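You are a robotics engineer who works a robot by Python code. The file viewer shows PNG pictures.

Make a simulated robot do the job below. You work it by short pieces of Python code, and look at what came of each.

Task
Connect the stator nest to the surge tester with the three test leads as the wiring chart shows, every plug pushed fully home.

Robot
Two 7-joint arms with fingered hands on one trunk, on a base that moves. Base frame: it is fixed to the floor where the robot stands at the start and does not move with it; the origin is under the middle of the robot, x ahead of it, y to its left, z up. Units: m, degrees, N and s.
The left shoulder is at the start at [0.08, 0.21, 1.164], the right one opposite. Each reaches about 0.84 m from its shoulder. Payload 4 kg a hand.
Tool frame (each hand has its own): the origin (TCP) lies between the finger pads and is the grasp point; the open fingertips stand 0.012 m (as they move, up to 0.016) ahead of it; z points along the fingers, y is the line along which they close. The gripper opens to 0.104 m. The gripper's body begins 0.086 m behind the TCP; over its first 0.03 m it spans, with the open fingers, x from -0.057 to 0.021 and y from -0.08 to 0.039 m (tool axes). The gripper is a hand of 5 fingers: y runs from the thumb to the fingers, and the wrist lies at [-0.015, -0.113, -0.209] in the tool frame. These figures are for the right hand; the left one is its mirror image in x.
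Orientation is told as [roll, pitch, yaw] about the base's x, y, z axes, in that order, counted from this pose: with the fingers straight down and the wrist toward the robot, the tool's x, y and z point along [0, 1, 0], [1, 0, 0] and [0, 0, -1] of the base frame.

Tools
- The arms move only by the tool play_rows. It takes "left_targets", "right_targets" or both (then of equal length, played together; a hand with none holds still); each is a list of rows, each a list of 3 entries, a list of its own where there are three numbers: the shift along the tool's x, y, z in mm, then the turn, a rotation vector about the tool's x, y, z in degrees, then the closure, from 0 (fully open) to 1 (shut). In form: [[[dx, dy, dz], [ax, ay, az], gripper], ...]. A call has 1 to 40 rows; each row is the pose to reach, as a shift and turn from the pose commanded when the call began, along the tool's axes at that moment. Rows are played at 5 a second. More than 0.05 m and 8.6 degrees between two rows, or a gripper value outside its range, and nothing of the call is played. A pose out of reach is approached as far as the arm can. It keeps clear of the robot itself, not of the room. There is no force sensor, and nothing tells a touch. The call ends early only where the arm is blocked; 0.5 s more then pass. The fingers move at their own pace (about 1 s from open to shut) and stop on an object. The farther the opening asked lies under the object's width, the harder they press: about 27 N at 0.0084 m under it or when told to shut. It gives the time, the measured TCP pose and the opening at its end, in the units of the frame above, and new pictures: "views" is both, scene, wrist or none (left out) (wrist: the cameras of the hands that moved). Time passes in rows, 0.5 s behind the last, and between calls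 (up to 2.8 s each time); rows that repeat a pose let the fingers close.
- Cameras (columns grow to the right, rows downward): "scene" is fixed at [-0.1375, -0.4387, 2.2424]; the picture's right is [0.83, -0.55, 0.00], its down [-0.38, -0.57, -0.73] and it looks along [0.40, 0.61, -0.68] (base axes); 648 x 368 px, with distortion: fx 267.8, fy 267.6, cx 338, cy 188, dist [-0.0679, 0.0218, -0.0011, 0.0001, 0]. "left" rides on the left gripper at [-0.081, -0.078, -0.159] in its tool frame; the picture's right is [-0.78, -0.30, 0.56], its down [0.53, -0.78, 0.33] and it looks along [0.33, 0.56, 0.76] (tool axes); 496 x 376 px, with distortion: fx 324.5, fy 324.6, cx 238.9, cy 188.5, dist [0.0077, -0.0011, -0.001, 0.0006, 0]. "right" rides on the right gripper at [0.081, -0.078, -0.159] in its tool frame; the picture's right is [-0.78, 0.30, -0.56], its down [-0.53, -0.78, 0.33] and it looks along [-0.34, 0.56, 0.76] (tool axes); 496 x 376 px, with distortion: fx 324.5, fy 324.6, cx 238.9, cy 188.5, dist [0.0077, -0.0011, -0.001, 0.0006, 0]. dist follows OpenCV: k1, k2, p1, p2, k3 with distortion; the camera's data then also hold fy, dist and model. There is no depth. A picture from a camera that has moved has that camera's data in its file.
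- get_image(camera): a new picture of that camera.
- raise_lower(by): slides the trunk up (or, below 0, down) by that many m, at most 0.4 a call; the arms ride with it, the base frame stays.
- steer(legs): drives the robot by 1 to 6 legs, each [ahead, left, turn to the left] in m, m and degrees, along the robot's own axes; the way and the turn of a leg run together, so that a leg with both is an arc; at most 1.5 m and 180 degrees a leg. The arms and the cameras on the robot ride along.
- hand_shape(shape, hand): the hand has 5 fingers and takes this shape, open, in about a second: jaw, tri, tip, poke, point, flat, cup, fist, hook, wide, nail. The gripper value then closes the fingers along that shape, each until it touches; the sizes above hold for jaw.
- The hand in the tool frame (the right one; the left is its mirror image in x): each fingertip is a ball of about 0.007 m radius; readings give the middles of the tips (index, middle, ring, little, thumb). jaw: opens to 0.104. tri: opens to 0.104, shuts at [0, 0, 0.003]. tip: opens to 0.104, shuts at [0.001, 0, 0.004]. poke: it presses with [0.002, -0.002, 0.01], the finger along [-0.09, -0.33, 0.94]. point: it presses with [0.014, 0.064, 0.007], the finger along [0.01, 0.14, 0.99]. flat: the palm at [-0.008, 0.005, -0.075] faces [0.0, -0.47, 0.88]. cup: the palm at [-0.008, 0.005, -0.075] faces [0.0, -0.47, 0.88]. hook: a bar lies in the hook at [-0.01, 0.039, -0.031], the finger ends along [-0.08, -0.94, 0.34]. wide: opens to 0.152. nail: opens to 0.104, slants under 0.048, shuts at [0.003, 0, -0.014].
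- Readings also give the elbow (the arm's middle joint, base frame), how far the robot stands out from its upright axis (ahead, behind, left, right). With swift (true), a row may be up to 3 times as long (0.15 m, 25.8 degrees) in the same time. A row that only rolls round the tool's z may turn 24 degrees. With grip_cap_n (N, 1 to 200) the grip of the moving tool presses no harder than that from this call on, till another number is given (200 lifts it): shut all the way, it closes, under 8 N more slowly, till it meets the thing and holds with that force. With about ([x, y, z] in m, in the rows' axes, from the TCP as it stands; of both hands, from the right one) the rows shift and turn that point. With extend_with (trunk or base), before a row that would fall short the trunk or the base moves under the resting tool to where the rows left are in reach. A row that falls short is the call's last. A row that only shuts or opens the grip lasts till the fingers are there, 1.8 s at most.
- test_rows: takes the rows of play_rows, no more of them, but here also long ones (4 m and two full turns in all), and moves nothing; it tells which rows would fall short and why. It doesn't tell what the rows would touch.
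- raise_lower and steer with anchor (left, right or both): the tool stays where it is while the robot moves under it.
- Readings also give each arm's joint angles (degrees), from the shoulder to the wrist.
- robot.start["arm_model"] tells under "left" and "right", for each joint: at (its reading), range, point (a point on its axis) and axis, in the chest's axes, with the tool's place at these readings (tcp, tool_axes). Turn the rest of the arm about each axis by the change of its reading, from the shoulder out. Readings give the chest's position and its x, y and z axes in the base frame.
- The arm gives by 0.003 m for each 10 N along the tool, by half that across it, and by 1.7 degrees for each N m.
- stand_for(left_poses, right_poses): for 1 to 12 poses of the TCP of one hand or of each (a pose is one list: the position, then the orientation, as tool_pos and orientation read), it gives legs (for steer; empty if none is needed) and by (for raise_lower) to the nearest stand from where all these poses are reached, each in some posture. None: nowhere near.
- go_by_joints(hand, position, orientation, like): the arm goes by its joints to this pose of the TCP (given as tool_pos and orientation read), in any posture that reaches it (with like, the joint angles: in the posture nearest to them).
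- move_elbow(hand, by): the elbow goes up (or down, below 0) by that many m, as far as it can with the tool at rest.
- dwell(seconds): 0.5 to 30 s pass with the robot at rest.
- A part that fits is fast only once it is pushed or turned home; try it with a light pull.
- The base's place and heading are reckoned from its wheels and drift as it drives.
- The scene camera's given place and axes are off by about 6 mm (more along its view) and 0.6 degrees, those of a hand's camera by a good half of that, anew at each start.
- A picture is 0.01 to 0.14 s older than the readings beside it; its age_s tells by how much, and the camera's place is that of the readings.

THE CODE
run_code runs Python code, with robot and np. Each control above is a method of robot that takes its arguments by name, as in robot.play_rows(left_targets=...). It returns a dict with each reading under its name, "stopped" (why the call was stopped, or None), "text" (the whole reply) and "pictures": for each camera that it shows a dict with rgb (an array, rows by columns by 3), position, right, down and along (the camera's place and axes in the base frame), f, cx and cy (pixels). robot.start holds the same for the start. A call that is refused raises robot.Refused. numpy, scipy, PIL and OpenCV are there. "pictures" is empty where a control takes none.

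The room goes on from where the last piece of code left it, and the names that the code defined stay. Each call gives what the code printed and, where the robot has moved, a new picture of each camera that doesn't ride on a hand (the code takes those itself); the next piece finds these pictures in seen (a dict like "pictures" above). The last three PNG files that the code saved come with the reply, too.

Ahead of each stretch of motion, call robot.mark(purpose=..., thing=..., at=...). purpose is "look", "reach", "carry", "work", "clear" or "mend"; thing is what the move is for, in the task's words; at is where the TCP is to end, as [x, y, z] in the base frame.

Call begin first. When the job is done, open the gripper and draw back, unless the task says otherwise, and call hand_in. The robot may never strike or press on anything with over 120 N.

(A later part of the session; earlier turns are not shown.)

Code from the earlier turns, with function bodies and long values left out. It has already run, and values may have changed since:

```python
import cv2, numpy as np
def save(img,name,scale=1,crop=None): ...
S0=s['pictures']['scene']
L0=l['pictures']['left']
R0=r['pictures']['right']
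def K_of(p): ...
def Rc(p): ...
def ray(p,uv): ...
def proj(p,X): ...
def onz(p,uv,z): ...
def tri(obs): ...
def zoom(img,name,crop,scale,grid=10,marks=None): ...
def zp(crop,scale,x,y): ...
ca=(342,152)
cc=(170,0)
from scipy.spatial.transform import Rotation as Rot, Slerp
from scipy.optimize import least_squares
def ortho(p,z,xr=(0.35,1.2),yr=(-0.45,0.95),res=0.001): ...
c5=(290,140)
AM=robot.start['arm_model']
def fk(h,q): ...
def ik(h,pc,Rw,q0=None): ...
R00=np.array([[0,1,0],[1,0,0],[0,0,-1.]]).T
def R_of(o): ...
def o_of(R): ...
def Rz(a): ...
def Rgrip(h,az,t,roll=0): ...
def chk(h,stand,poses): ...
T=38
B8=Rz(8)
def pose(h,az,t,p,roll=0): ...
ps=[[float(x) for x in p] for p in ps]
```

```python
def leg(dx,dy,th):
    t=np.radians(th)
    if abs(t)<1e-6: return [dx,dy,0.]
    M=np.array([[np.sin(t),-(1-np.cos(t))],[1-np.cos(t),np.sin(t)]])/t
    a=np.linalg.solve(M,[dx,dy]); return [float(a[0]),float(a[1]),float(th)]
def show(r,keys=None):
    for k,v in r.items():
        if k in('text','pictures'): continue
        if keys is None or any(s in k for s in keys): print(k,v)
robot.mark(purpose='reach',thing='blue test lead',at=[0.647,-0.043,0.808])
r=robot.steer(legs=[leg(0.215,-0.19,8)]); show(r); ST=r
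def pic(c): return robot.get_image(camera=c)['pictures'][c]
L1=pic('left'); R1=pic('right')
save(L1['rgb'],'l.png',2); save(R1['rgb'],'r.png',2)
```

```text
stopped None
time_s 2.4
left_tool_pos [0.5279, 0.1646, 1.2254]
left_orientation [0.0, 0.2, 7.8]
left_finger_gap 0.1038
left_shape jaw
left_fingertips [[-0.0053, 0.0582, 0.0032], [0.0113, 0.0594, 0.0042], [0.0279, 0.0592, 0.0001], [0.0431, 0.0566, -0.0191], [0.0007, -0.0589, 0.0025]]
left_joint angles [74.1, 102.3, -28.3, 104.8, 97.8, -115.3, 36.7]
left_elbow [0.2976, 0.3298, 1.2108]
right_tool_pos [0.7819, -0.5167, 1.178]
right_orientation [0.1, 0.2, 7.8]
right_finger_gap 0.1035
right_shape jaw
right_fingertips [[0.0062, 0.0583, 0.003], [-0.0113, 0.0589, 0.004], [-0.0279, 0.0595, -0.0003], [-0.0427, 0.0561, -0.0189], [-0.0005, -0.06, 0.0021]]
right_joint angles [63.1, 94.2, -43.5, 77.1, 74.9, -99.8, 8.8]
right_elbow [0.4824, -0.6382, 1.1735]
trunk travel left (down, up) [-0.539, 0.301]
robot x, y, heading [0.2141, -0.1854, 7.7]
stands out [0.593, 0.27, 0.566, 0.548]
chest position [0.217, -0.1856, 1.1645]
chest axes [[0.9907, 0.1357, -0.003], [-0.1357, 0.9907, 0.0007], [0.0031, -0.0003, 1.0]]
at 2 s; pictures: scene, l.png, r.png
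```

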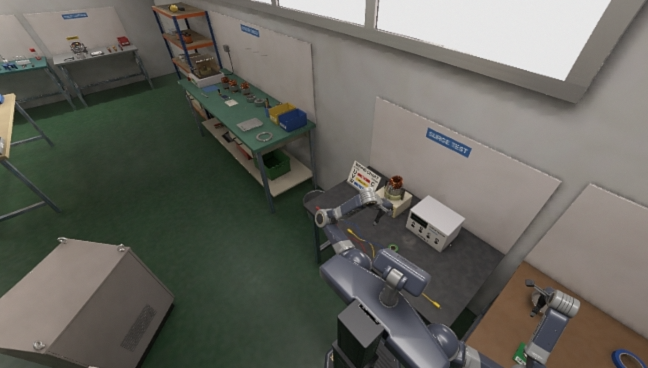

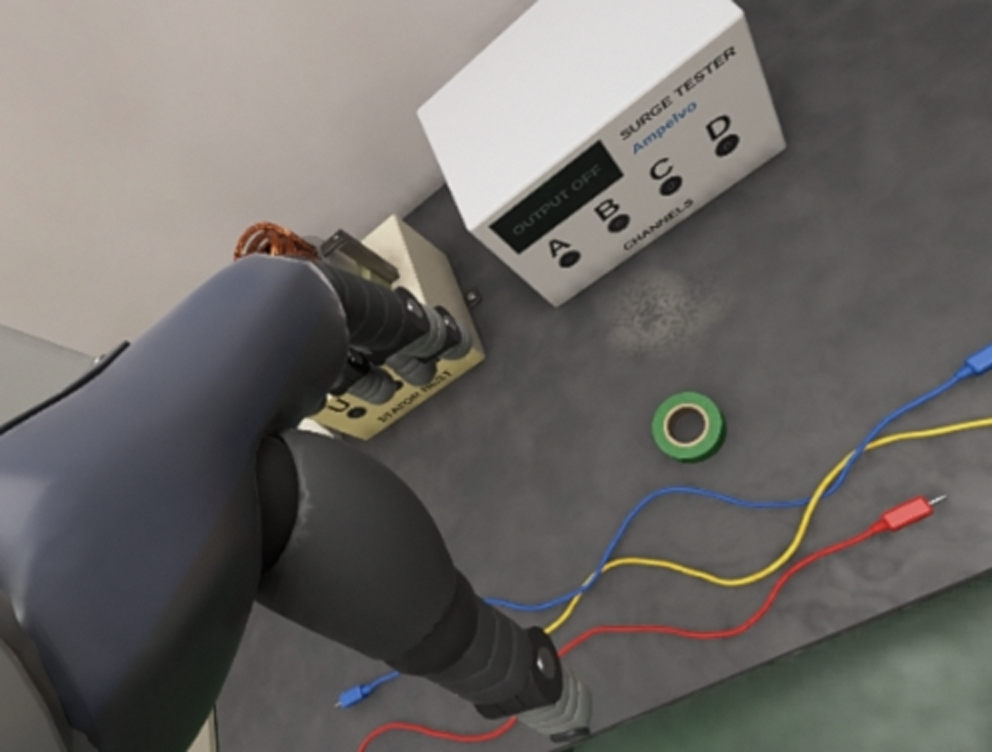

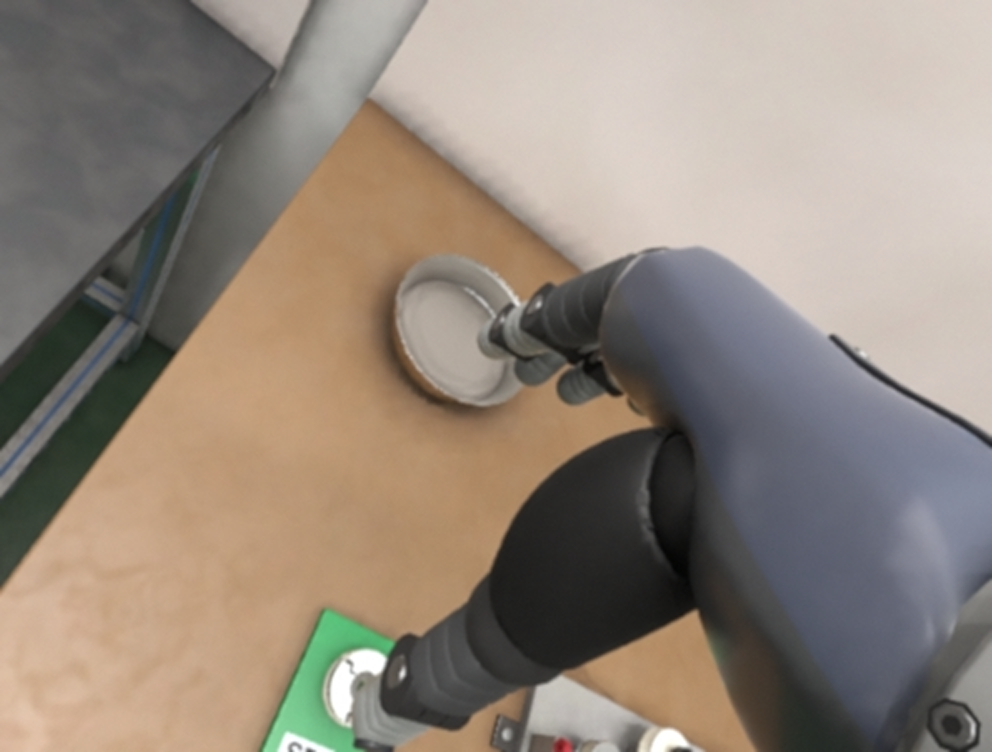

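```python
def meas(h,r=None):
    r=ST if r is None else r
    return np.array(r[h+'_tool_pos']),R_of(r[h+'_orientation'])
r=robot.hand_shape(shape='tip',hand='left'); ST=r; show(r,['left','stop'])
CMD={h:meas(h) for h in('left','right')}; GR={'left':0.,'right':0.}
def interp(a,b,s):
    rv=Rot.from_matrix(b[1]@a[1].T).as_rotvec()
    return a[0]+(b[0]-a[0])*s, Rot.from_rotvec(rv*s).as_matrix()@a[1]
def path(start,wps,step=0.04,ang=7.0,ease=True,n=None,smooth=0):
    pts=[start]+[(np.array(p,float),R) for p,R in wps]
    dense=[start]
    for a,b in zip(pts[:-1],pts[1:]):
        c=max(np.linalg.norm(b[0]-a[0])/step,np.degrees(Rot.from_matrix(b[1]@a[1].T).magnitude())/ang,1e-3)
        m=max(2,int(np.ceil(c*10)))
        dense+=[interp(a,b,(i+1)/m) for i in range(m)]
    if smooth:
        Pp=np.array([d[0] for d in dense]); N=len(Pp); Q=Pp.copy()
        for i in range(N):
            k=min(smooth,i,N-1-i); Q[i]=Pp[i-k:i+k+1].mean(0)
        dense=[(Q[i],dense[i][1]) for i in range(N)]
    cs=np.r_[0,np.cumsum([max(np.linalg.norm(b[0]-a[0])/step,np.degrees(Rot.from_matrix(b[1]@a[1].T).magnitude())/ang,1e-6) for a,b in zip(dense[:-1],dense[1:])])]
    if n is None: n=int(np.ceil(cs[-1]+(1 if ease and cs[-1]>1.5 else 0)))
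    n=max(n,1); w=np.ones(n)
    if ease and n>2: w[0]=w[-1]=.5
    out=[]
    for s in np.cumsum(w)/w.sum()*cs[-1]:
        i=min(max(np.searchsorted(cs,s)-1,0),len(dense)-2); out.append(interp(dense[i],dense[i+1],min(1,(s-cs[i])/(cs[i+1]-cs[i]))))
    return out
def mkrows(h,poses,g=None):
    p0,R0_=CMD[h]; g=GR[h] if g is None else g
    gs=list(g) if hasattr(g,'__len__') else [g]*len(poses)
    return [[[float(x) for x in R0_.T@(p-p0)*1000],[float(x) for x in np.degrees(Rot.from_matrix(R0_.T@R).as_rotvec())],float(gg)] for (p,R),gg in zip(poses,gs)]
LOG=[]
def play(left=None,right=None,gl=None,gr=None,test=False,**kw):
    global ST
    a={}
    if left is not None: a['left_targets']=mkrows('left',left,gl)
    if right is not None: a['right_targets']=mkrows('right',right,gr)
    if test:
        r=robot.test_rows(**a); print(r['text']); return r
    r=robot.play_rows(**a,**kw); ST=r; LOG.append(r)
    for h,ps in(('left',left),('right',right)):
        if ps is None: continue
        CMD[h]=ps[-1]; GR[h]=a[h+'_targets'][-1][2]; p,R=meas(h)
        print(h,'pos',p,'err mm',np.round((p-ps[-1][0])*1000,1),'deg',np.round(np.degrees(Rot.from_matrix(R@ps[-1][1].T).as_rotvec()),2),'gap',r[h+'_finger_gap'],'\n  q',r[h+'_joint angles'],'elbow',r[h+'_elbow'],'tips',r[h+'_fingertips'][0],r[h+'_fingertips'][4])
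    if r['stopped']: print('STOPPED',r['stopped'],r['text'])
    return r
L2=pic('left'); save(L2['rgb'],'l.png',2)
Rb=Rgrip('left',-82,T); pb=np.array([0.647,-0.043,0.808])
pp=path(CMD['left'],[(pb+[0,0.02,0.12],Rb),(pb,Rb)])
print(len(pp)); _=play(left=pp,test=True)
```

```text
stopped None
left_tool_pos [0.5266, 0.1641, 1.227]
left_orientation [0.0, 0.1, 7.8]
left_finger_gap 0.1036
left_shape tip
left_fingertips [[-0.0004, 0.0579, 0.0035], [0.0091, -0.0027, -0.0427], [0.0254, -0.0074, -0.0516], [0.0373, -0.0092, -0.0561], [0.0007, -0.0589, 0.0025]]
left_joint angles [74.2, 102.3, -28.2, 104.8, 97.8, -115.3, 36.7]
left_elbow [0.2953, 0.3281, 1.2089]
trunk travel left (down, up) [-0.539, 0.301]
14
every row is in reach
left fingertips at the last pose, as now bent (base frame): [[0.703, -0.036, 0.805], [0.638, -0.01, 0.836], [0.631, 0.007, 0.832], [0.628, 0.019, 0.829], [0.587, -0.052, 0.806]]
at 3 s; pictures: scene, l.png
```

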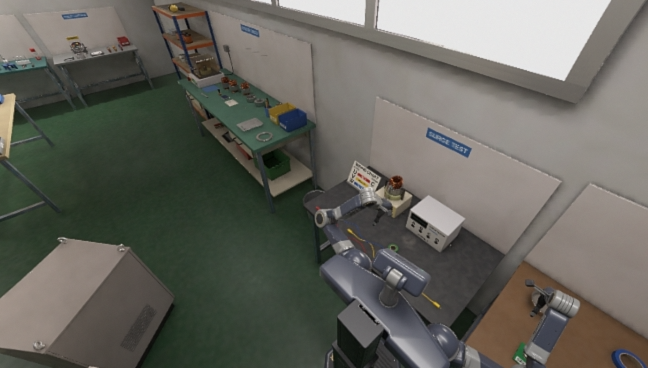

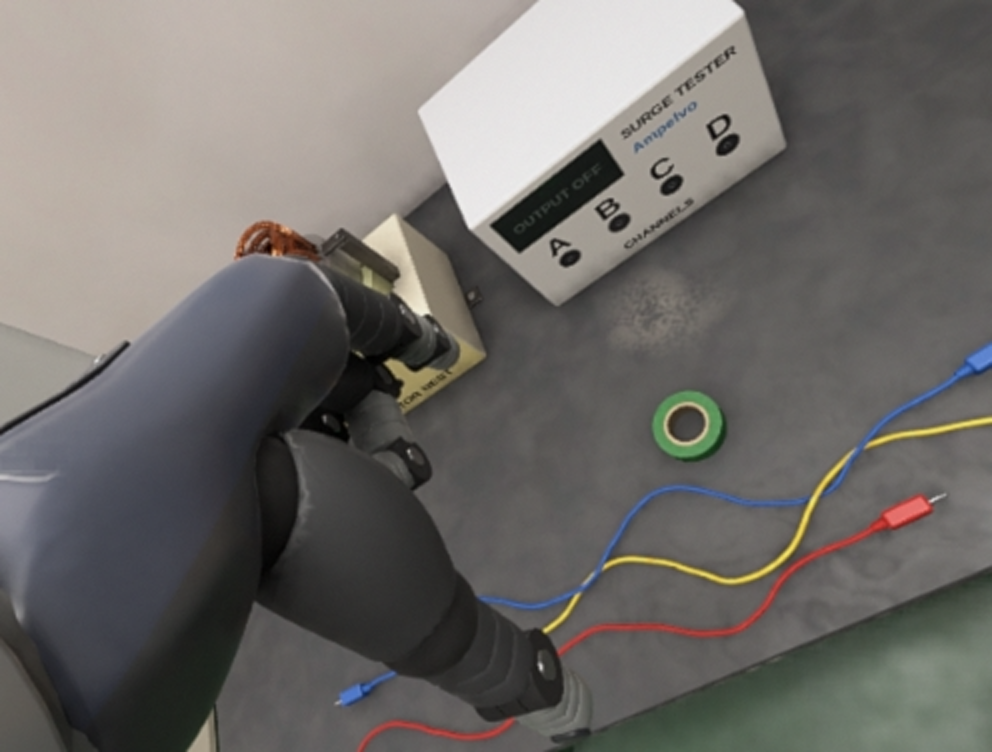

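```python
CAMT={'left':dict(position=np.array([-0.081,-0.078,-0.159])),'right':dict(position=np.array([0.081,-0.078,-0.159]))}
def camtool(h,p,r):
    pt,Rt=meas(h,r); d=dict(p); d.pop('rgb')
    d['position']=Rt.T@(p['position']-pt)
    for k in('right','down','along'): d[k]=Rt.T@p[k]
    return d
print(camtool('left',L0,robot.start)); print(camtool('left',L2,ST)); print(camtool('right',R0,robot.start))
CT=camtool('left',L2,ST)
tips=np.array(ST['left_fingertips'])
zoom(L2['rgb'],'a.png',(130,120,330,376),4,20,marks=proj(CT,tips))
def onplane(p,uv,n,c):
    o,d=ray(p,uv); n=np.array(n,float); return o+d*(c-o@n)/(d@n)
for uv in [(207,231),(192,189),(166,212)]: print(uv,onplane(CT,uv,[1,0,0],0.004),onplane(CT,uv,[1,0,0],0.011))
```

```text
{'position': array([-0.0818, -0.079 , -0.1569]), 'right': array([-0.7746, -0.2958,  0.5591]), 'down': array([ 0.5359, -0.7765,  0.3315]), 'along': array([0.336 , 0.5563, 0.7599]), 'f': 324.5, 'cx': 238.9, 'cy': 188.5, 'fy': 324.6, 'dist': array([ 0.0077, -0.0011, -0.001 ,  0.0006,  0.    ]), 'model': 'radial', 'age_s': 0.04}
{'position': array([-0.0814, -0.0795, -0.1576]), 'right': array([-0.7754, -0.2961,  0.5577]), 'down': array([ 0.5362, -0.7754,  0.3337]), 'along': array([0.3337, 0.5577, 0.76  ]), 'f': 324.5, 'cx': 238.9, 'cy': 188.5, 'fy': 324.6, 'dist': array([ 0.0077, -0.0011, -0.001 ,  0.0006,  0.    ]), 'model': 'radial', 'age_s': 0.032}
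{'position': array([ 0.0808, -0.0784, -0.1589]), 'right': array([-0.7759,  0.2965, -0.5568]), 'down': array([-0.5345, -0.7778,  0.3308]), 'along': array([-0.3349,  0.5542,  0.762 ]), 'f': 324.5, 'cx': 238.9, 'cy': 188.5, 'fy': 324.6, 'dist': array([ 0.0077, -0.0011, -0.001 ,  0.0006,  0.    ]), 'model': 'radial', 'age_s': 0.033}
(207, 231) [ 0.004   0.0069 -0.0244] [ 0.011   0.0139 -0.0134]
(192, 189) [ 0.004   0.0352 -0.0275] [ 0.011   0.0445 -0.0169]
(166, 212) [ 0.004   0.0093 -0.0546] [ 0.011   0.0166 -0.0462]
at 3 s; pictures: a.png
```

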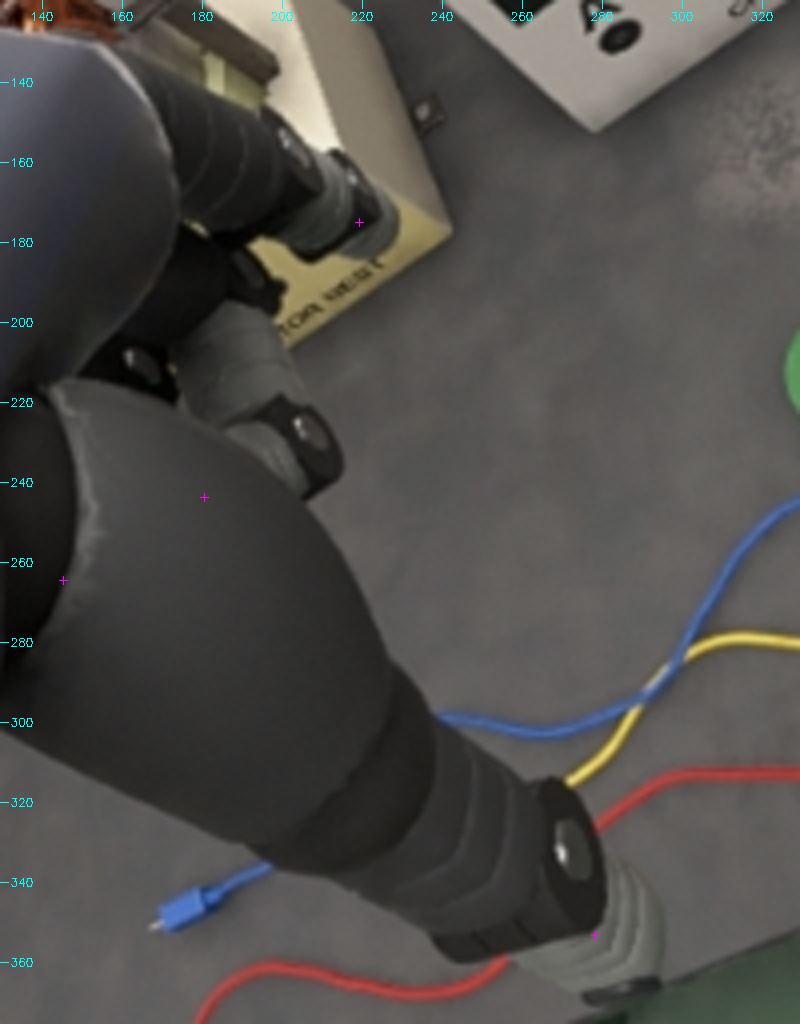

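```python
import time
T=36
Rb=Rgrip('left',-82,T)
robot.mark(purpose='reach',thing='blue test lead plug',at=[0.647,-0.043,0.81])
VL=[]
def snap(h='left',tag=''):
    p=pic(h); p['tool']=meas(h); p['cmd']=CMD[h]; p['tips']=np.array(ST[h+'_fingertips']); p['q']=ST[h+'_joint angles']; p['h']=h; p['tag']=tag; VL.append(p); return p
p=snap('left','start')
pp=path(CMD['left'],[(pb+[-0.02,0.03,0.16],Rb)])
r=play(left=pp,gl=np.linspace(0.06,0.6,len(pp)))
p=snap('left','blue high'); save(p['rgb'],'l.png',2)
```

```text
left pos [ 0.6263 -0.0126  0.9661] err mm [-0.7  0.4 -1.9] deg [-0.03  0.2   0.1 ] gap 0.0378 
  q [73.1, 60.4, -84.9, 124.8, 59.8, -60.9, 59.7] elbow [0.2857, 0.2917, 1.0158] tips [-0.0006, 0.0204, 0.0029] [-0.0012, -0.0236, 0.0024]
at 6 s; pictures: scene, l.png
```

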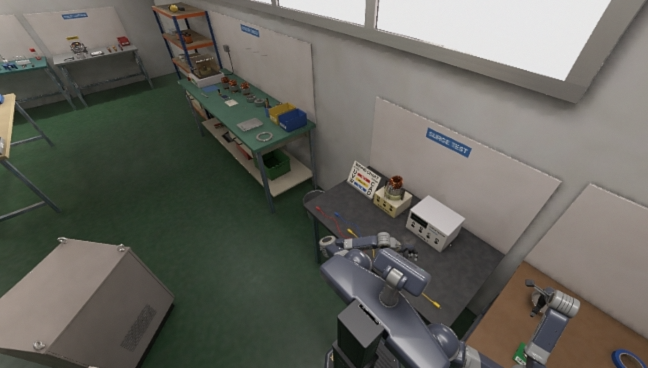

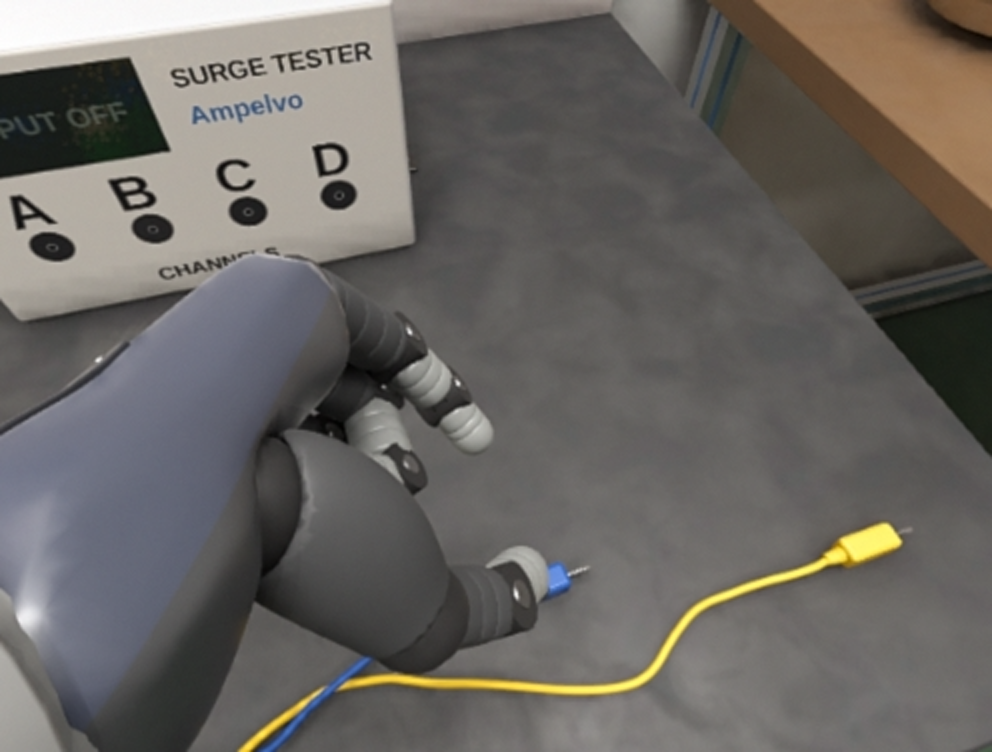

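```python
V1=VL[1]
zoom(V1['rgb'],'a.png',(100,60,220,135),10)
zoom(V1['rgb'],'b.png',(400,245,470,295),16)
zoom(V1['rgb'],'c.png',(255,265,305,310),18)
```

```text
at 6 s; pictures: a.png, b.png, c.png
```

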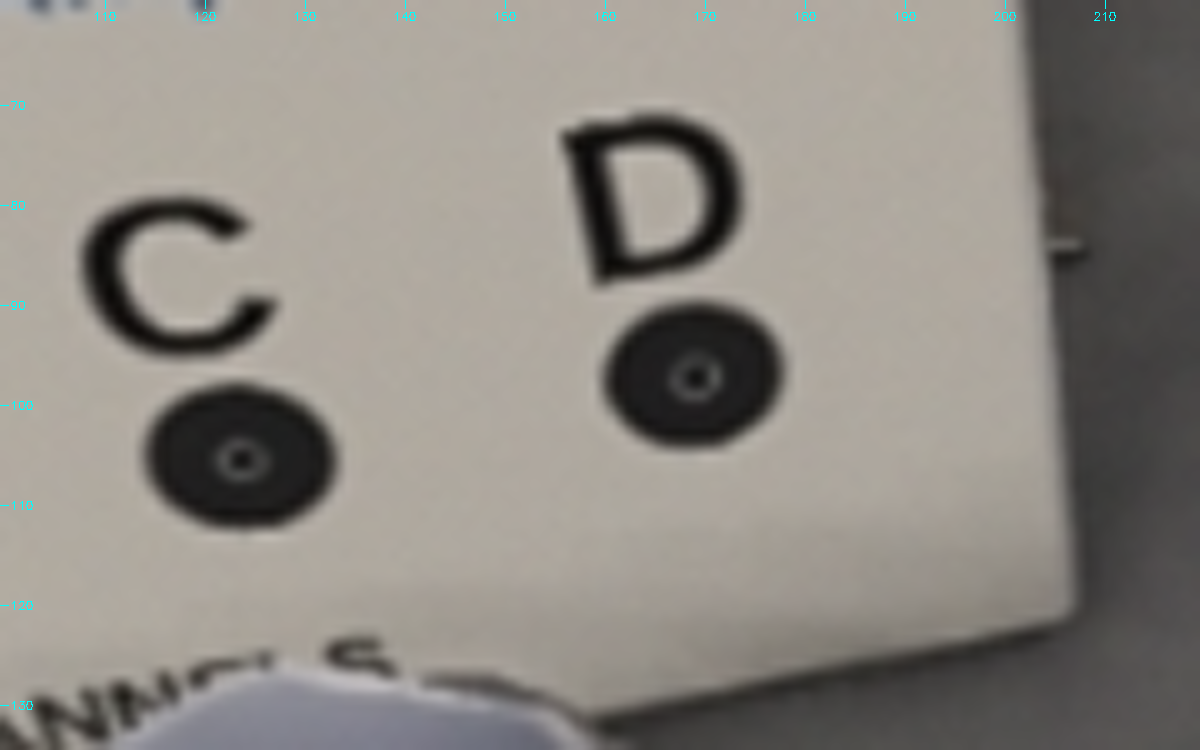

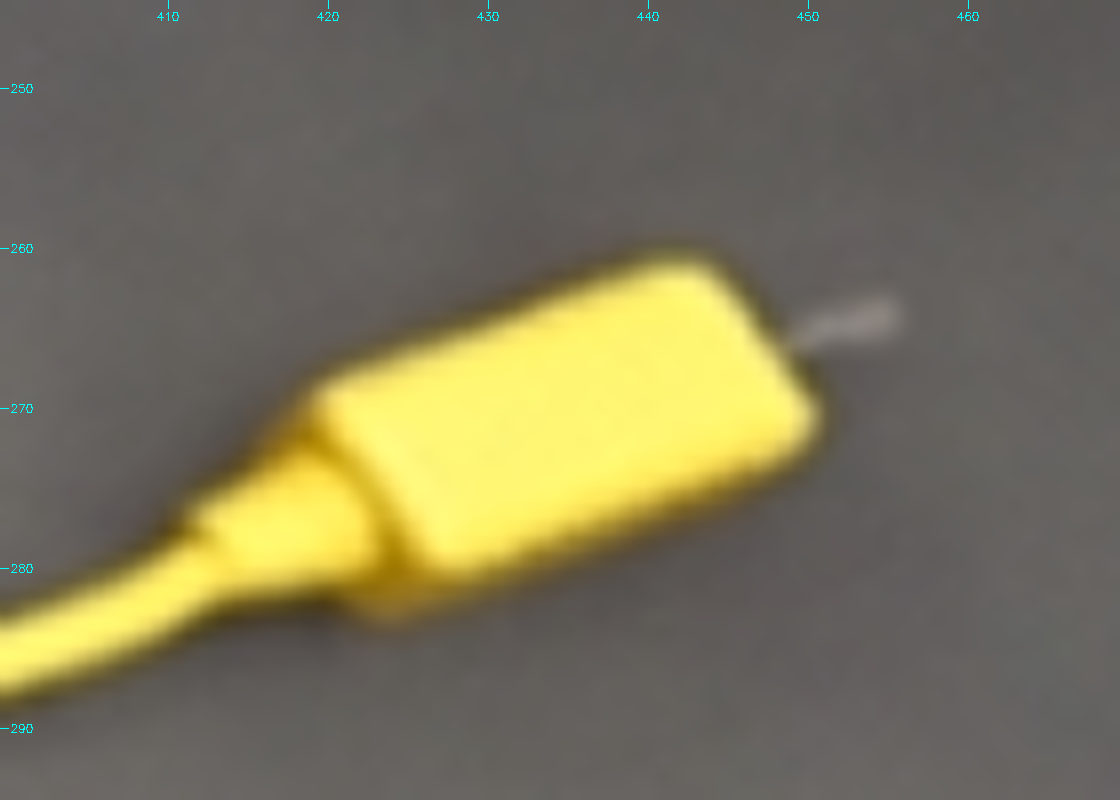

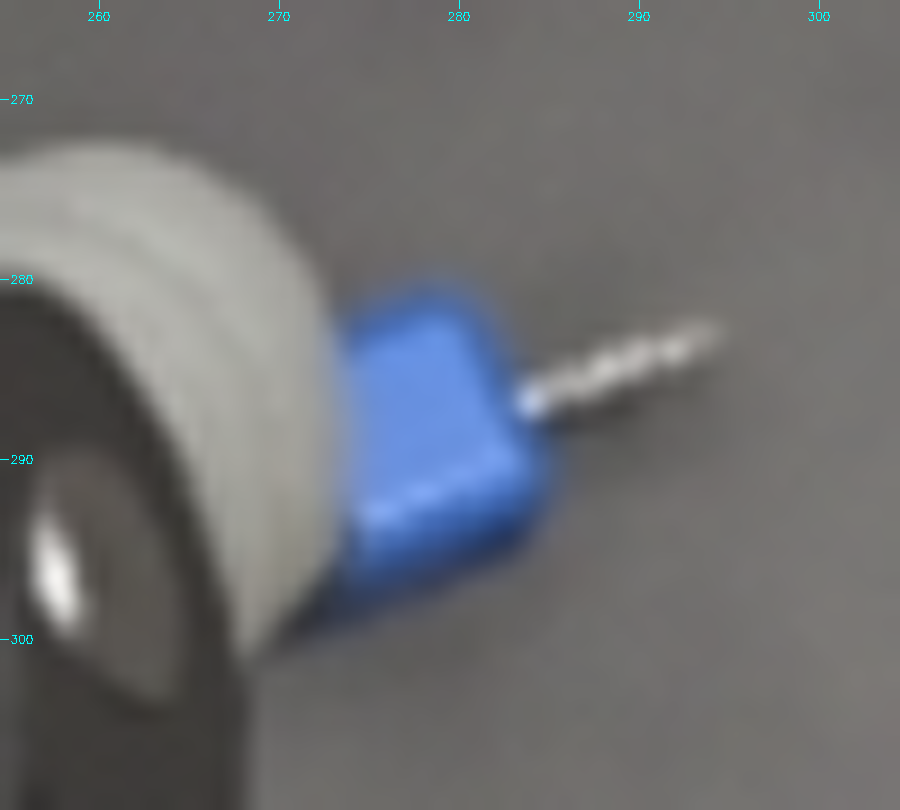

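```python
from scipy.ndimage import map_coordinates
def gray(p): return p['rgb'].astype(float)@[.299,.587,.114]
def disc(p,uv,rmax=14,ret=False,angs=None):
    G=gray(p); c=np.array(uv,float); 
    for it in range(3):
        pts=[]
        for a in np.radians(np.arange(0,360,6) if angs is None else angs):
            rs=np.arange(1.0,rmax,0.1); d=np.array([np.cos(a),np.sin(a)]); v=map_coordinates(G,[c[1]+rs*d[1],c[0]+rs*d[0]],order=3,mode='nearest',prefilter=False)
            lo=np.percentile(v[:len(v)//2],25); hi=v.max()
            if hi-lo<40: continue
            th=(lo+hi)/2; idx=np.where((v[:-1]<th)&(v[1:]>=th))[0]
            if len(idx)==0: continue
            i=idx[0]; pts.append(c+d*(rs[i]+0.1*(th-v[i])/(v[i+1]-v[i])))
        pts=np.array(pts,'f4'); keep=np.ones(len(pts),bool)
        for k in range(4):
            (cx,cy),(a_,b_),an=cv2.fitEllipse(pts[keep]); Rr=Rz(an)[:2,:2]; q=(pts-[cx,cy])@Rr
            e=(np.hypot(q[:,0]/(a_/2),q[:,1]/(b_/2))-1)*min(a_,b_)/2; keep=np.abs(e)<max(0.15,2*np.median(np.abs(e)))
        c=np.array([cx,cy])
    return (c,(a_,b_),pts[keep]) if ret else c
L0['tag']='L0';L1['tag']='L1'
L0['obs']={k:disc(L0,uv,9) for k,uv in dict(A=(289.3,56.9),B=(310,36.7),C=(332,16),V=(211.3,132),W=(229,115)).items()}
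for V in (L1,VL[0]): V['obs']={k:disc(V,uv,9) for k,uv in dict(A=(284.5,129),B=(309,111),C=(335.5,92),D=(363.5,72),U=(177.5,206)).items() if not(k=='U' and V is VL[0])}
V1['obs']={k:disc(V1,uv,14) for k,uv in dict(A=(25.5,123),B=(76,114),C=(123.5,105),D=(169,97)).items()}
for V in (L0,L1,VL[0],V1): print(V['obs'])
for k in 'ABCD': print(k,tri([(VL[0],VL[0]['obs'][k]),(V1,V1['obs'][k])]))
zoom(VL[0]['rgb'],'a.png',(426,160,496,280),8)
zoom(VL[0]['rgb'],'b.png',(200,0,410,190),5,20)
zoom(V1['rgb'],'c.png',(0,0,230,180),5,20)
```

```text
{'A': array([289.4755,  57.0391]), 'B': array([310.3127,  36.9866]), 'C': array([332.113 ,  15.9438]), 'V': array([211.4692, 132.2974]), 'W': array([228.9519, 115.3844])}
{'A': array([284.3021, 129.089 ]), 'B': array([309.0072, 111.3223]), 'C': array([335.027 ,  92.4712]), 'D': array([363.107 ,  72.2313]), 'U': array([177.911 , 205.8573])}
{'A': array([284.5909, 128.6842]), 'B': array([309.2503, 110.9853]), 'C': array([335.3434,  92.1202]), 'D': array([363.3811,  71.9296])}
{'A': array([ 25.6327, 122.9169]), 'B': array([ 75.8768, 113.8683]), 'C': array([123.5573, 105.2464]), 'D': array([168.8815,  97.0378])}
A (array([0.8903, 0.2186, 0.8551]), [array([-0. ,  0.2]), array([ 0.2, -0.3])])
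B (array([0.8981, 0.1584, 0.8552]), [array([-0. ,  0.2]), array([ 0.1, -0.2])])
C (array([0.9067, 0.0986, 0.8546]), [array([-0. ,  0.1]), array([ 0.1, -0.1])])
D (array([0.9143, 0.0385, 0.8549]), [array([-0.,  0.]), array([ 0., -0.])])
at 6 s; pictures: a.png, b.png, c.png
```

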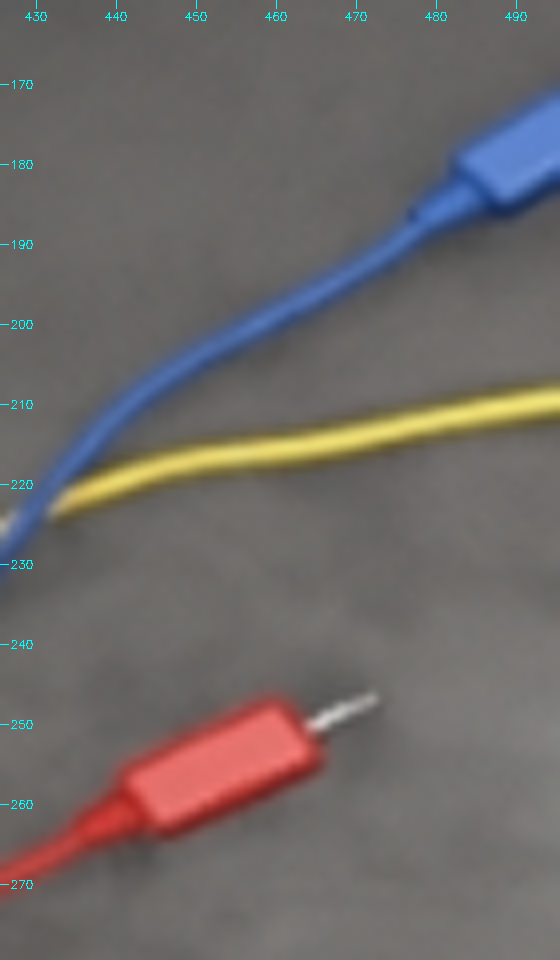

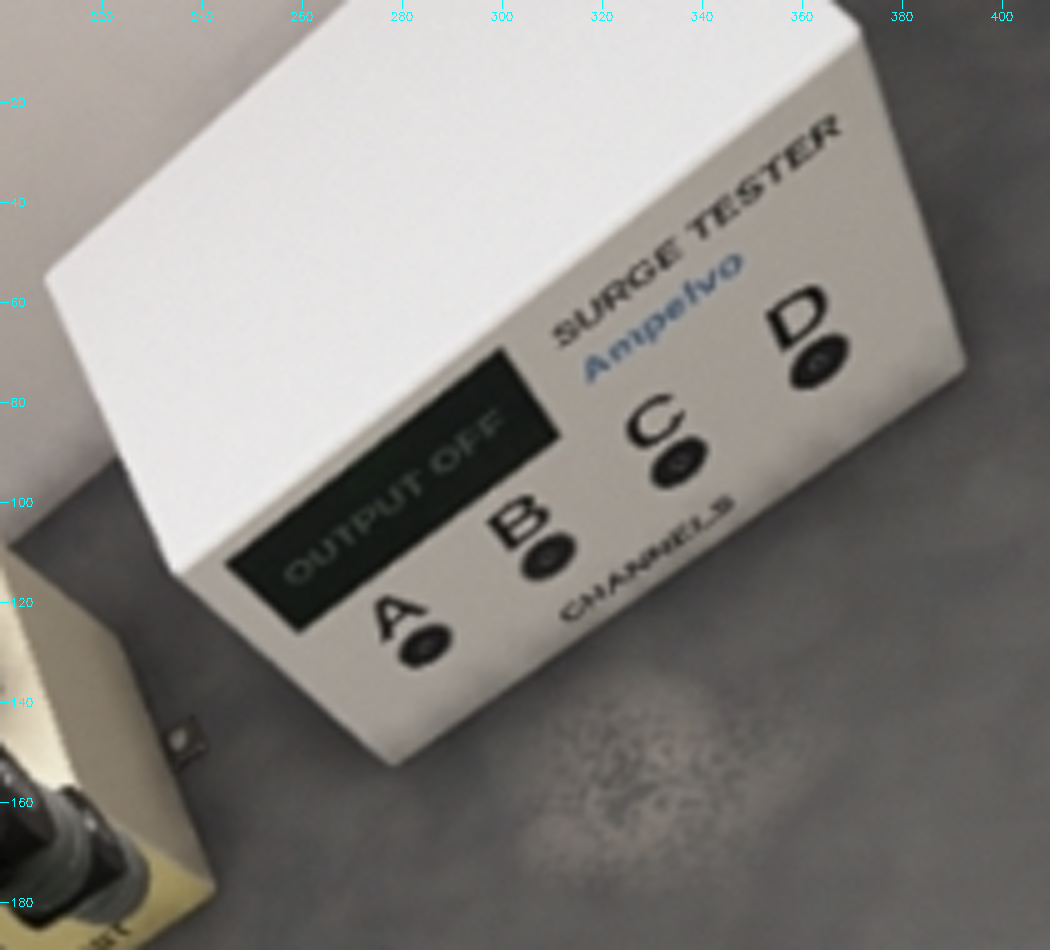

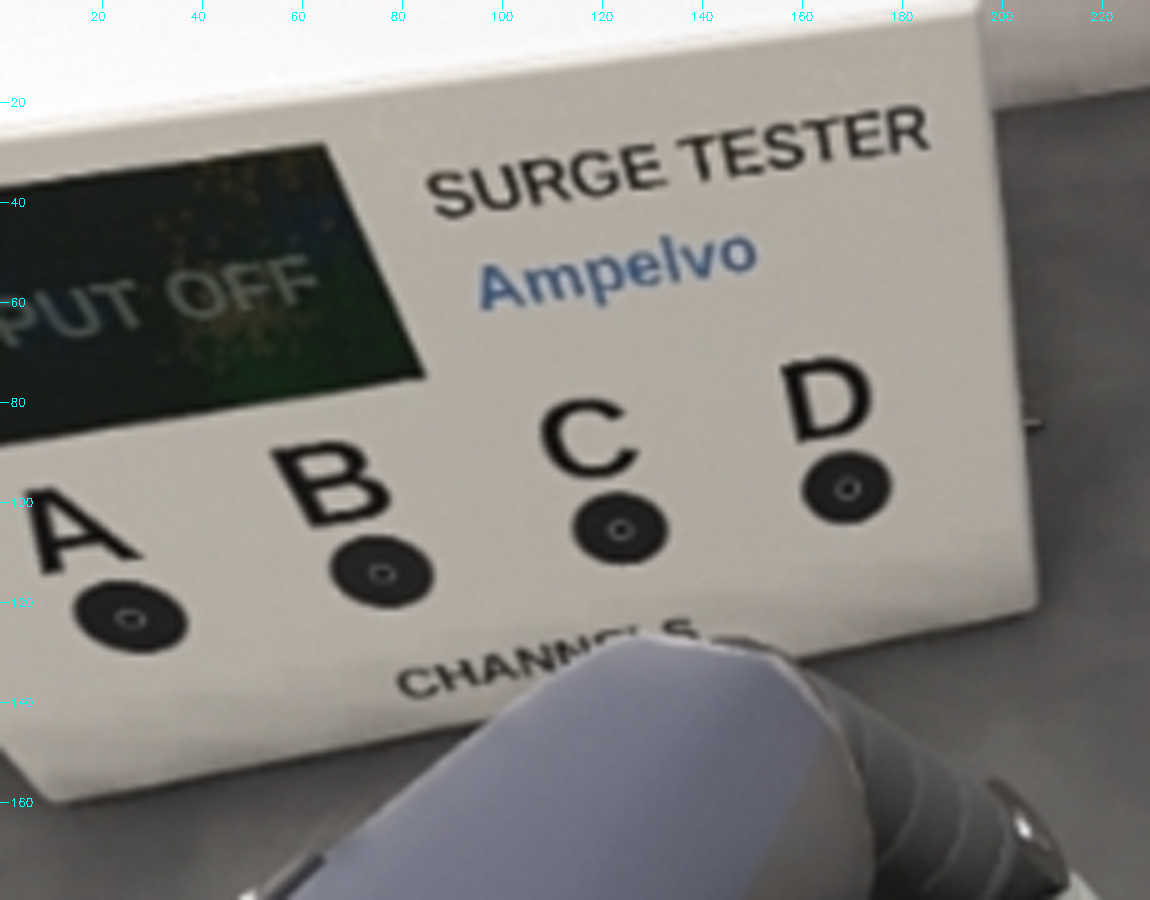

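```python
V0=VL[0]
c1=(200,0);c2=(0,0)
for n,a,b in [('tbl',zp(c1,5,392,767),zp(c2,5,48,804)),('tbr',zp(c1,5,966,367),zp(c2,5,1037,608)),('dtr',zp(c1,5,502,346),zp(c2,5,326,143)),('dbr',zp(c1,5,561,436),zp(c2,5,427,378))]:
    print(n,tri([(V0,a),(V1,b)])); V0['obs'][n]=np.array(a); V1['obs'][n]=np.array(b)
for z in (0.80,0.805,0.81):
    print(z,'red top corners',[onz(V0,zp((426,160),8,*q),z) for q in [(122,778),(280,700),(318,757),(165,828)]],'tip',onz(V0,zp((426,160),8,378,697),z-.005))
    print('  yel top',[onz(V1,zp((400,245),16,*q),z) for q in [(312,392),(697,245),(830,425),(435,592)]],'tip',onz(V1,zp((400,245),16,905,308),z-.005))
    print('  blue front',[onz(V1,zp((255,265),18,*q),z) for q in [(452,292),(540,470)]],'tip',onz(V1,zp((255,265),18,722,330),z-.005))
    print('  blue rear',[onz(V0,zp((426,160),8,*q),z) for q in [(455,160),(500,208)]])
```

```text
tbl (array([0.8843, 0.2672, 0.7987]), [array([-0. ,  0.4]), array([ 0.3, -0.5])])
tbr (array([ 0.9244, -0.0098,  0.7952]), [array([ 0.1, -0.1]), array([-0.1,  0.1])])
dtr (array([0.9016, 0.1281, 0.9634]), [array([ 0., -0.]), array([-0.,  0.])])
dbr (array([0.9043, 0.1292, 0.9057]), [array([-0.1,  0.2]), array([ 0.2, -0.2])])
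0.8 red top corners [array([0.5646, 0.07  , 0.8   ]), array([0.5693, 0.0401, 0.8   ]), array([0.5577, 0.0393, 0.8   ]), array([0.5538, 0.0675, 0.8   ])] tip [0.5654 0.0255 0.795 ]
  yel top [array([ 0.6487, -0.2176,  0.8   ]), array([ 0.6546, -0.2494,  0.8   ]), array([ 0.641 , -0.2516,  0.8   ]), array([ 0.6342, -0.219 ,  0.8   ])] tip [ 0.6496 -0.2651  0.795 ]
  blue front [array([ 0.6594, -0.0624,  0.8   ]), array([ 0.6482, -0.065 ,  0.8   ])] tip [ 0.6563 -0.079   0.795 ]
  blue rear [array([ 0.6532, -0.0319,  0.8   ]), array([ 0.6414, -0.0334,  0.8   ])]
0.805 red top corners [array([0.5637, 0.07  , 0.805 ]), array([0.5683, 0.0403, 0.805 ]), array([0.5569, 0.0396, 0.805 ]), array([0.553 , 0.0676, 0.805 ])] tip [0.5645 0.0259 0.8   ]
  yel top [array([ 0.6471, -0.2144,  0.805 ]), array([ 0.653 , -0.2457,  0.805 ]), array([ 0.6396, -0.2479,  0.805 ]), array([ 0.6329, -0.2158,  0.805 ])] tip [ 0.6481 -0.2613  0.8   ]
  blue front [array([ 0.6578, -0.0614,  0.805 ]), array([ 0.6467, -0.064 ,  0.805 ])] tip [ 0.6547 -0.0778  0.8   ]
  blue rear [array([ 0.6516, -0.031 ,  0.805 ]), array([ 0.6398, -0.0325,  0.805 ])]
0.81 red top corners [array([0.5628, 0.07  , 0.81  ]), array([0.5674, 0.0406, 0.81  ]), array([0.556 , 0.0399, 0.81  ]), array([0.5522, 0.0676, 0.81  ])] tip [0.5636 0.0263 0.805 ]
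  yel top [array([ 0.6456, -0.2111,  0.81  ]), array([ 0.6514, -0.2421,  0.81  ]), array([ 0.6382, -0.2442,  0.81  ]), array([ 0.6316, -0.2126,  0.81  ])] tip [ 0.6465 -0.2574  0.805 ]
  blue front [array([ 0.6561, -0.0605,  0.81  ]), array([ 0.6452, -0.063 ,  0.81  ])] tip [ 0.6531 -0.0766  0.805 ]
  blue rear [array([ 0.6499, -0.0301,  0.81  ]), array([ 0.6383, -0.0316,  0.81  ])]
at 6 s; pictures: none, as the robot has not moved
```

```python
Rb=Rgrip('left',-80,T); pb=np.array([0.647,-0.045,0.807])
pp=path(CMD['left'],[(pb+[0,0.0,0.04],Rb)])
r=play(left=pp,gl=0.62)
V2=snap('left','blue low'); save(V2['rgb'],'l.png',2); zoom(V2['rgb'],'a.png',(210,200,320,310),9)
```

```text
left pos [ 0.6463 -0.0447  0.8456] err mm [-0.7  0.3 -1.4] deg [-0.05  0.3  -0.  ] gap 0.0367 
  q [74.5, 44.7, -104.3, 113.9, 37.0, -48.1, 58.9] elbow [0.2739, 0.2494, 0.9538] tips [0.0001, 0.027, 0.0039] [-0.0002, -0.0271, 0.0032]
at 8 s; pictures: scene, l.png, a.png
```

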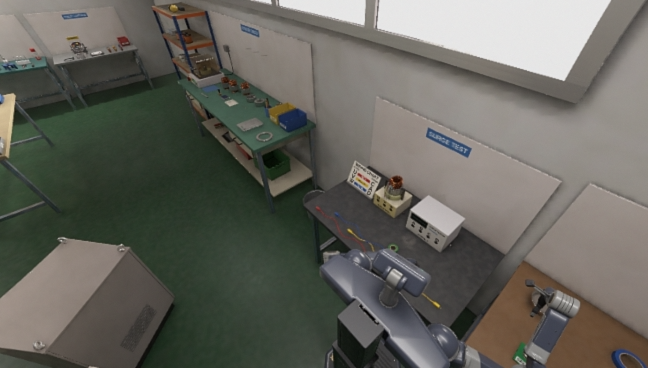

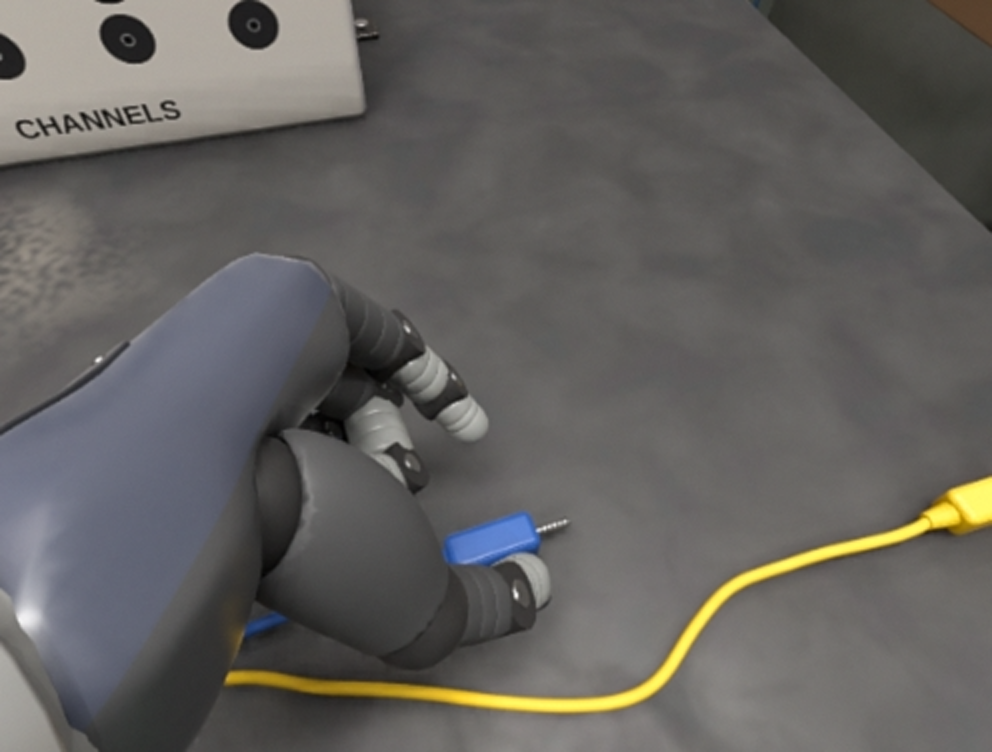

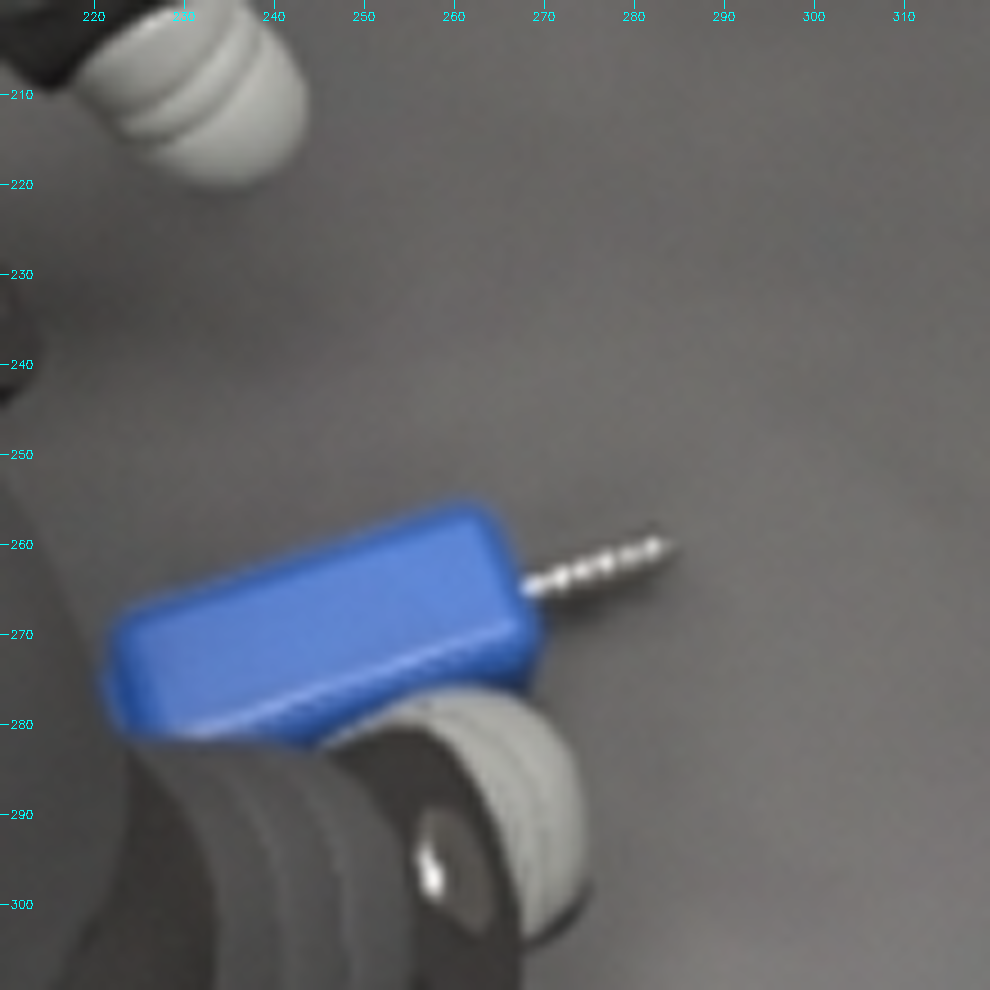

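```python
for V in VL:
    pt,Rt=V['tool']; print(V['tag'],Rt.T@(V['position']-pt),np.degrees(Rot.from_matrix(Rt.T@Rc(V).T).as_rotvec()), 'cmd',V['cmd'][1].T@(V['position']-V['cmd'][0]))
V2['obs']={k:disc(V2,uv,19) for k,uv in dict(C=(63.5,19.5),D=(126,12)).items()}; print(V2['obs'])
def chroma(p,col):
    I=p['rgb'].astype(float); R,G,B=I[...,0],I[...,1],I[...,2]
    return {'blue':B-R,'red':R-G,'yellow':(R+G)/2-B}[col]
def contour(p,col,box,frac=0.5):
    from skimage import measure
x=chroma(V2,'blue'); np.set_printoptions(linewidth=200)
print(np.round(x[255:284,244:248]).T); print(np.round(gray(V2)[255:284,244:248]).T)
zoom(V2['rgb'],'a.png',(140,0,220,80),10)
try:
    import skimage; print('skimage')
except Exception as e: print(e)
try:
    import matplotlib; print('mpl')
except Exception as e: print(e)
```

```text
start [-0.0814 -0.0795 -0.1576] [ -38.6389  -38.6346 -143.5089] cmd [-0.0814 -0.0795 -0.1576]
blue high [-0.0822 -0.0789 -0.1584] [ -38.6164  -38.6806 -143.5991] cmd [-0.081  -0.079  -0.1573]
blue low [-0.0807 -0.0784 -0.1583] [ -38.6074  -38.4702 -143.6619] cmd [-0.0798 -0.0781 -0.1577]
{'C': array([63.3108, 19.0314]), 'D': array([126.1881,  11.7227])}
[[ -2.  -3.  -2.   0.  10.  34.  71. 103. 118. 119. 116. 115. 114. 114. 114. 114. 113. 112. 111. 110. 105. 100. 100. 104. 107. 101.  82.  52.  22.]
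 [ -3.  -3.  -3.   2.  16.  45.  82. 109. 118. 117. 115. 115. 114. 114. 113. 114. 113. 112. 111. 108. 103. 101. 102. 107. 106.  95.  71.  41.  16.]
 [ -3.  -3.  -3.   5.  23.  57.  92. 113. 118. 116. 114. 115. 115. 114. 113. 113. 112. 112. 111. 108. 103. 102. 106. 109. 104.  86.  59.  29.   9.]
 [ -4.  -4.  -1.   8.  32.  69. 101. 116. 117. 115. 114. 115. 114. 113. 113. 114. 112. 111. 109. 107. 104. 105. 109. 109.  99.  75.  45.  19.   4.]]
[[ 97.  97.  95.  94.  97.  98. 100.  98. 111. 127. 128. 128. 128. 128. 129. 128. 130. 131. 130. 129. 131. 149. 145. 106.  95.  78.  65.  58.  70.]
 [ 97.  98.  96.  96.  98.  99.  99. 102. 119. 128. 128. 127. 129. 129. 129. 131. 131. 130. 130. 131. 137. 153. 125. 113.  90.  72.  65.  75.  79.]
 [ 99.  98.  96.  96.  97. 100. 100. 108. 125. 130. 129. 128. 130. 130. 130. 130. 131. 131. 129. 130. 140. 147. 114. 103.  82.  68.  72.  98.  72.]
 [ 99.  98.  97.  95.  98. 101.  99. 114. 128. 129. 129. 130. 131. 129. 130. 131. 131. 130. 129. 130. 143. 138. 114.  96.  76.  73.  95.  98.  64.]]
No module named 'skimage'
No module named 'matplotlib'
at 8 s; pictures: a.png
```

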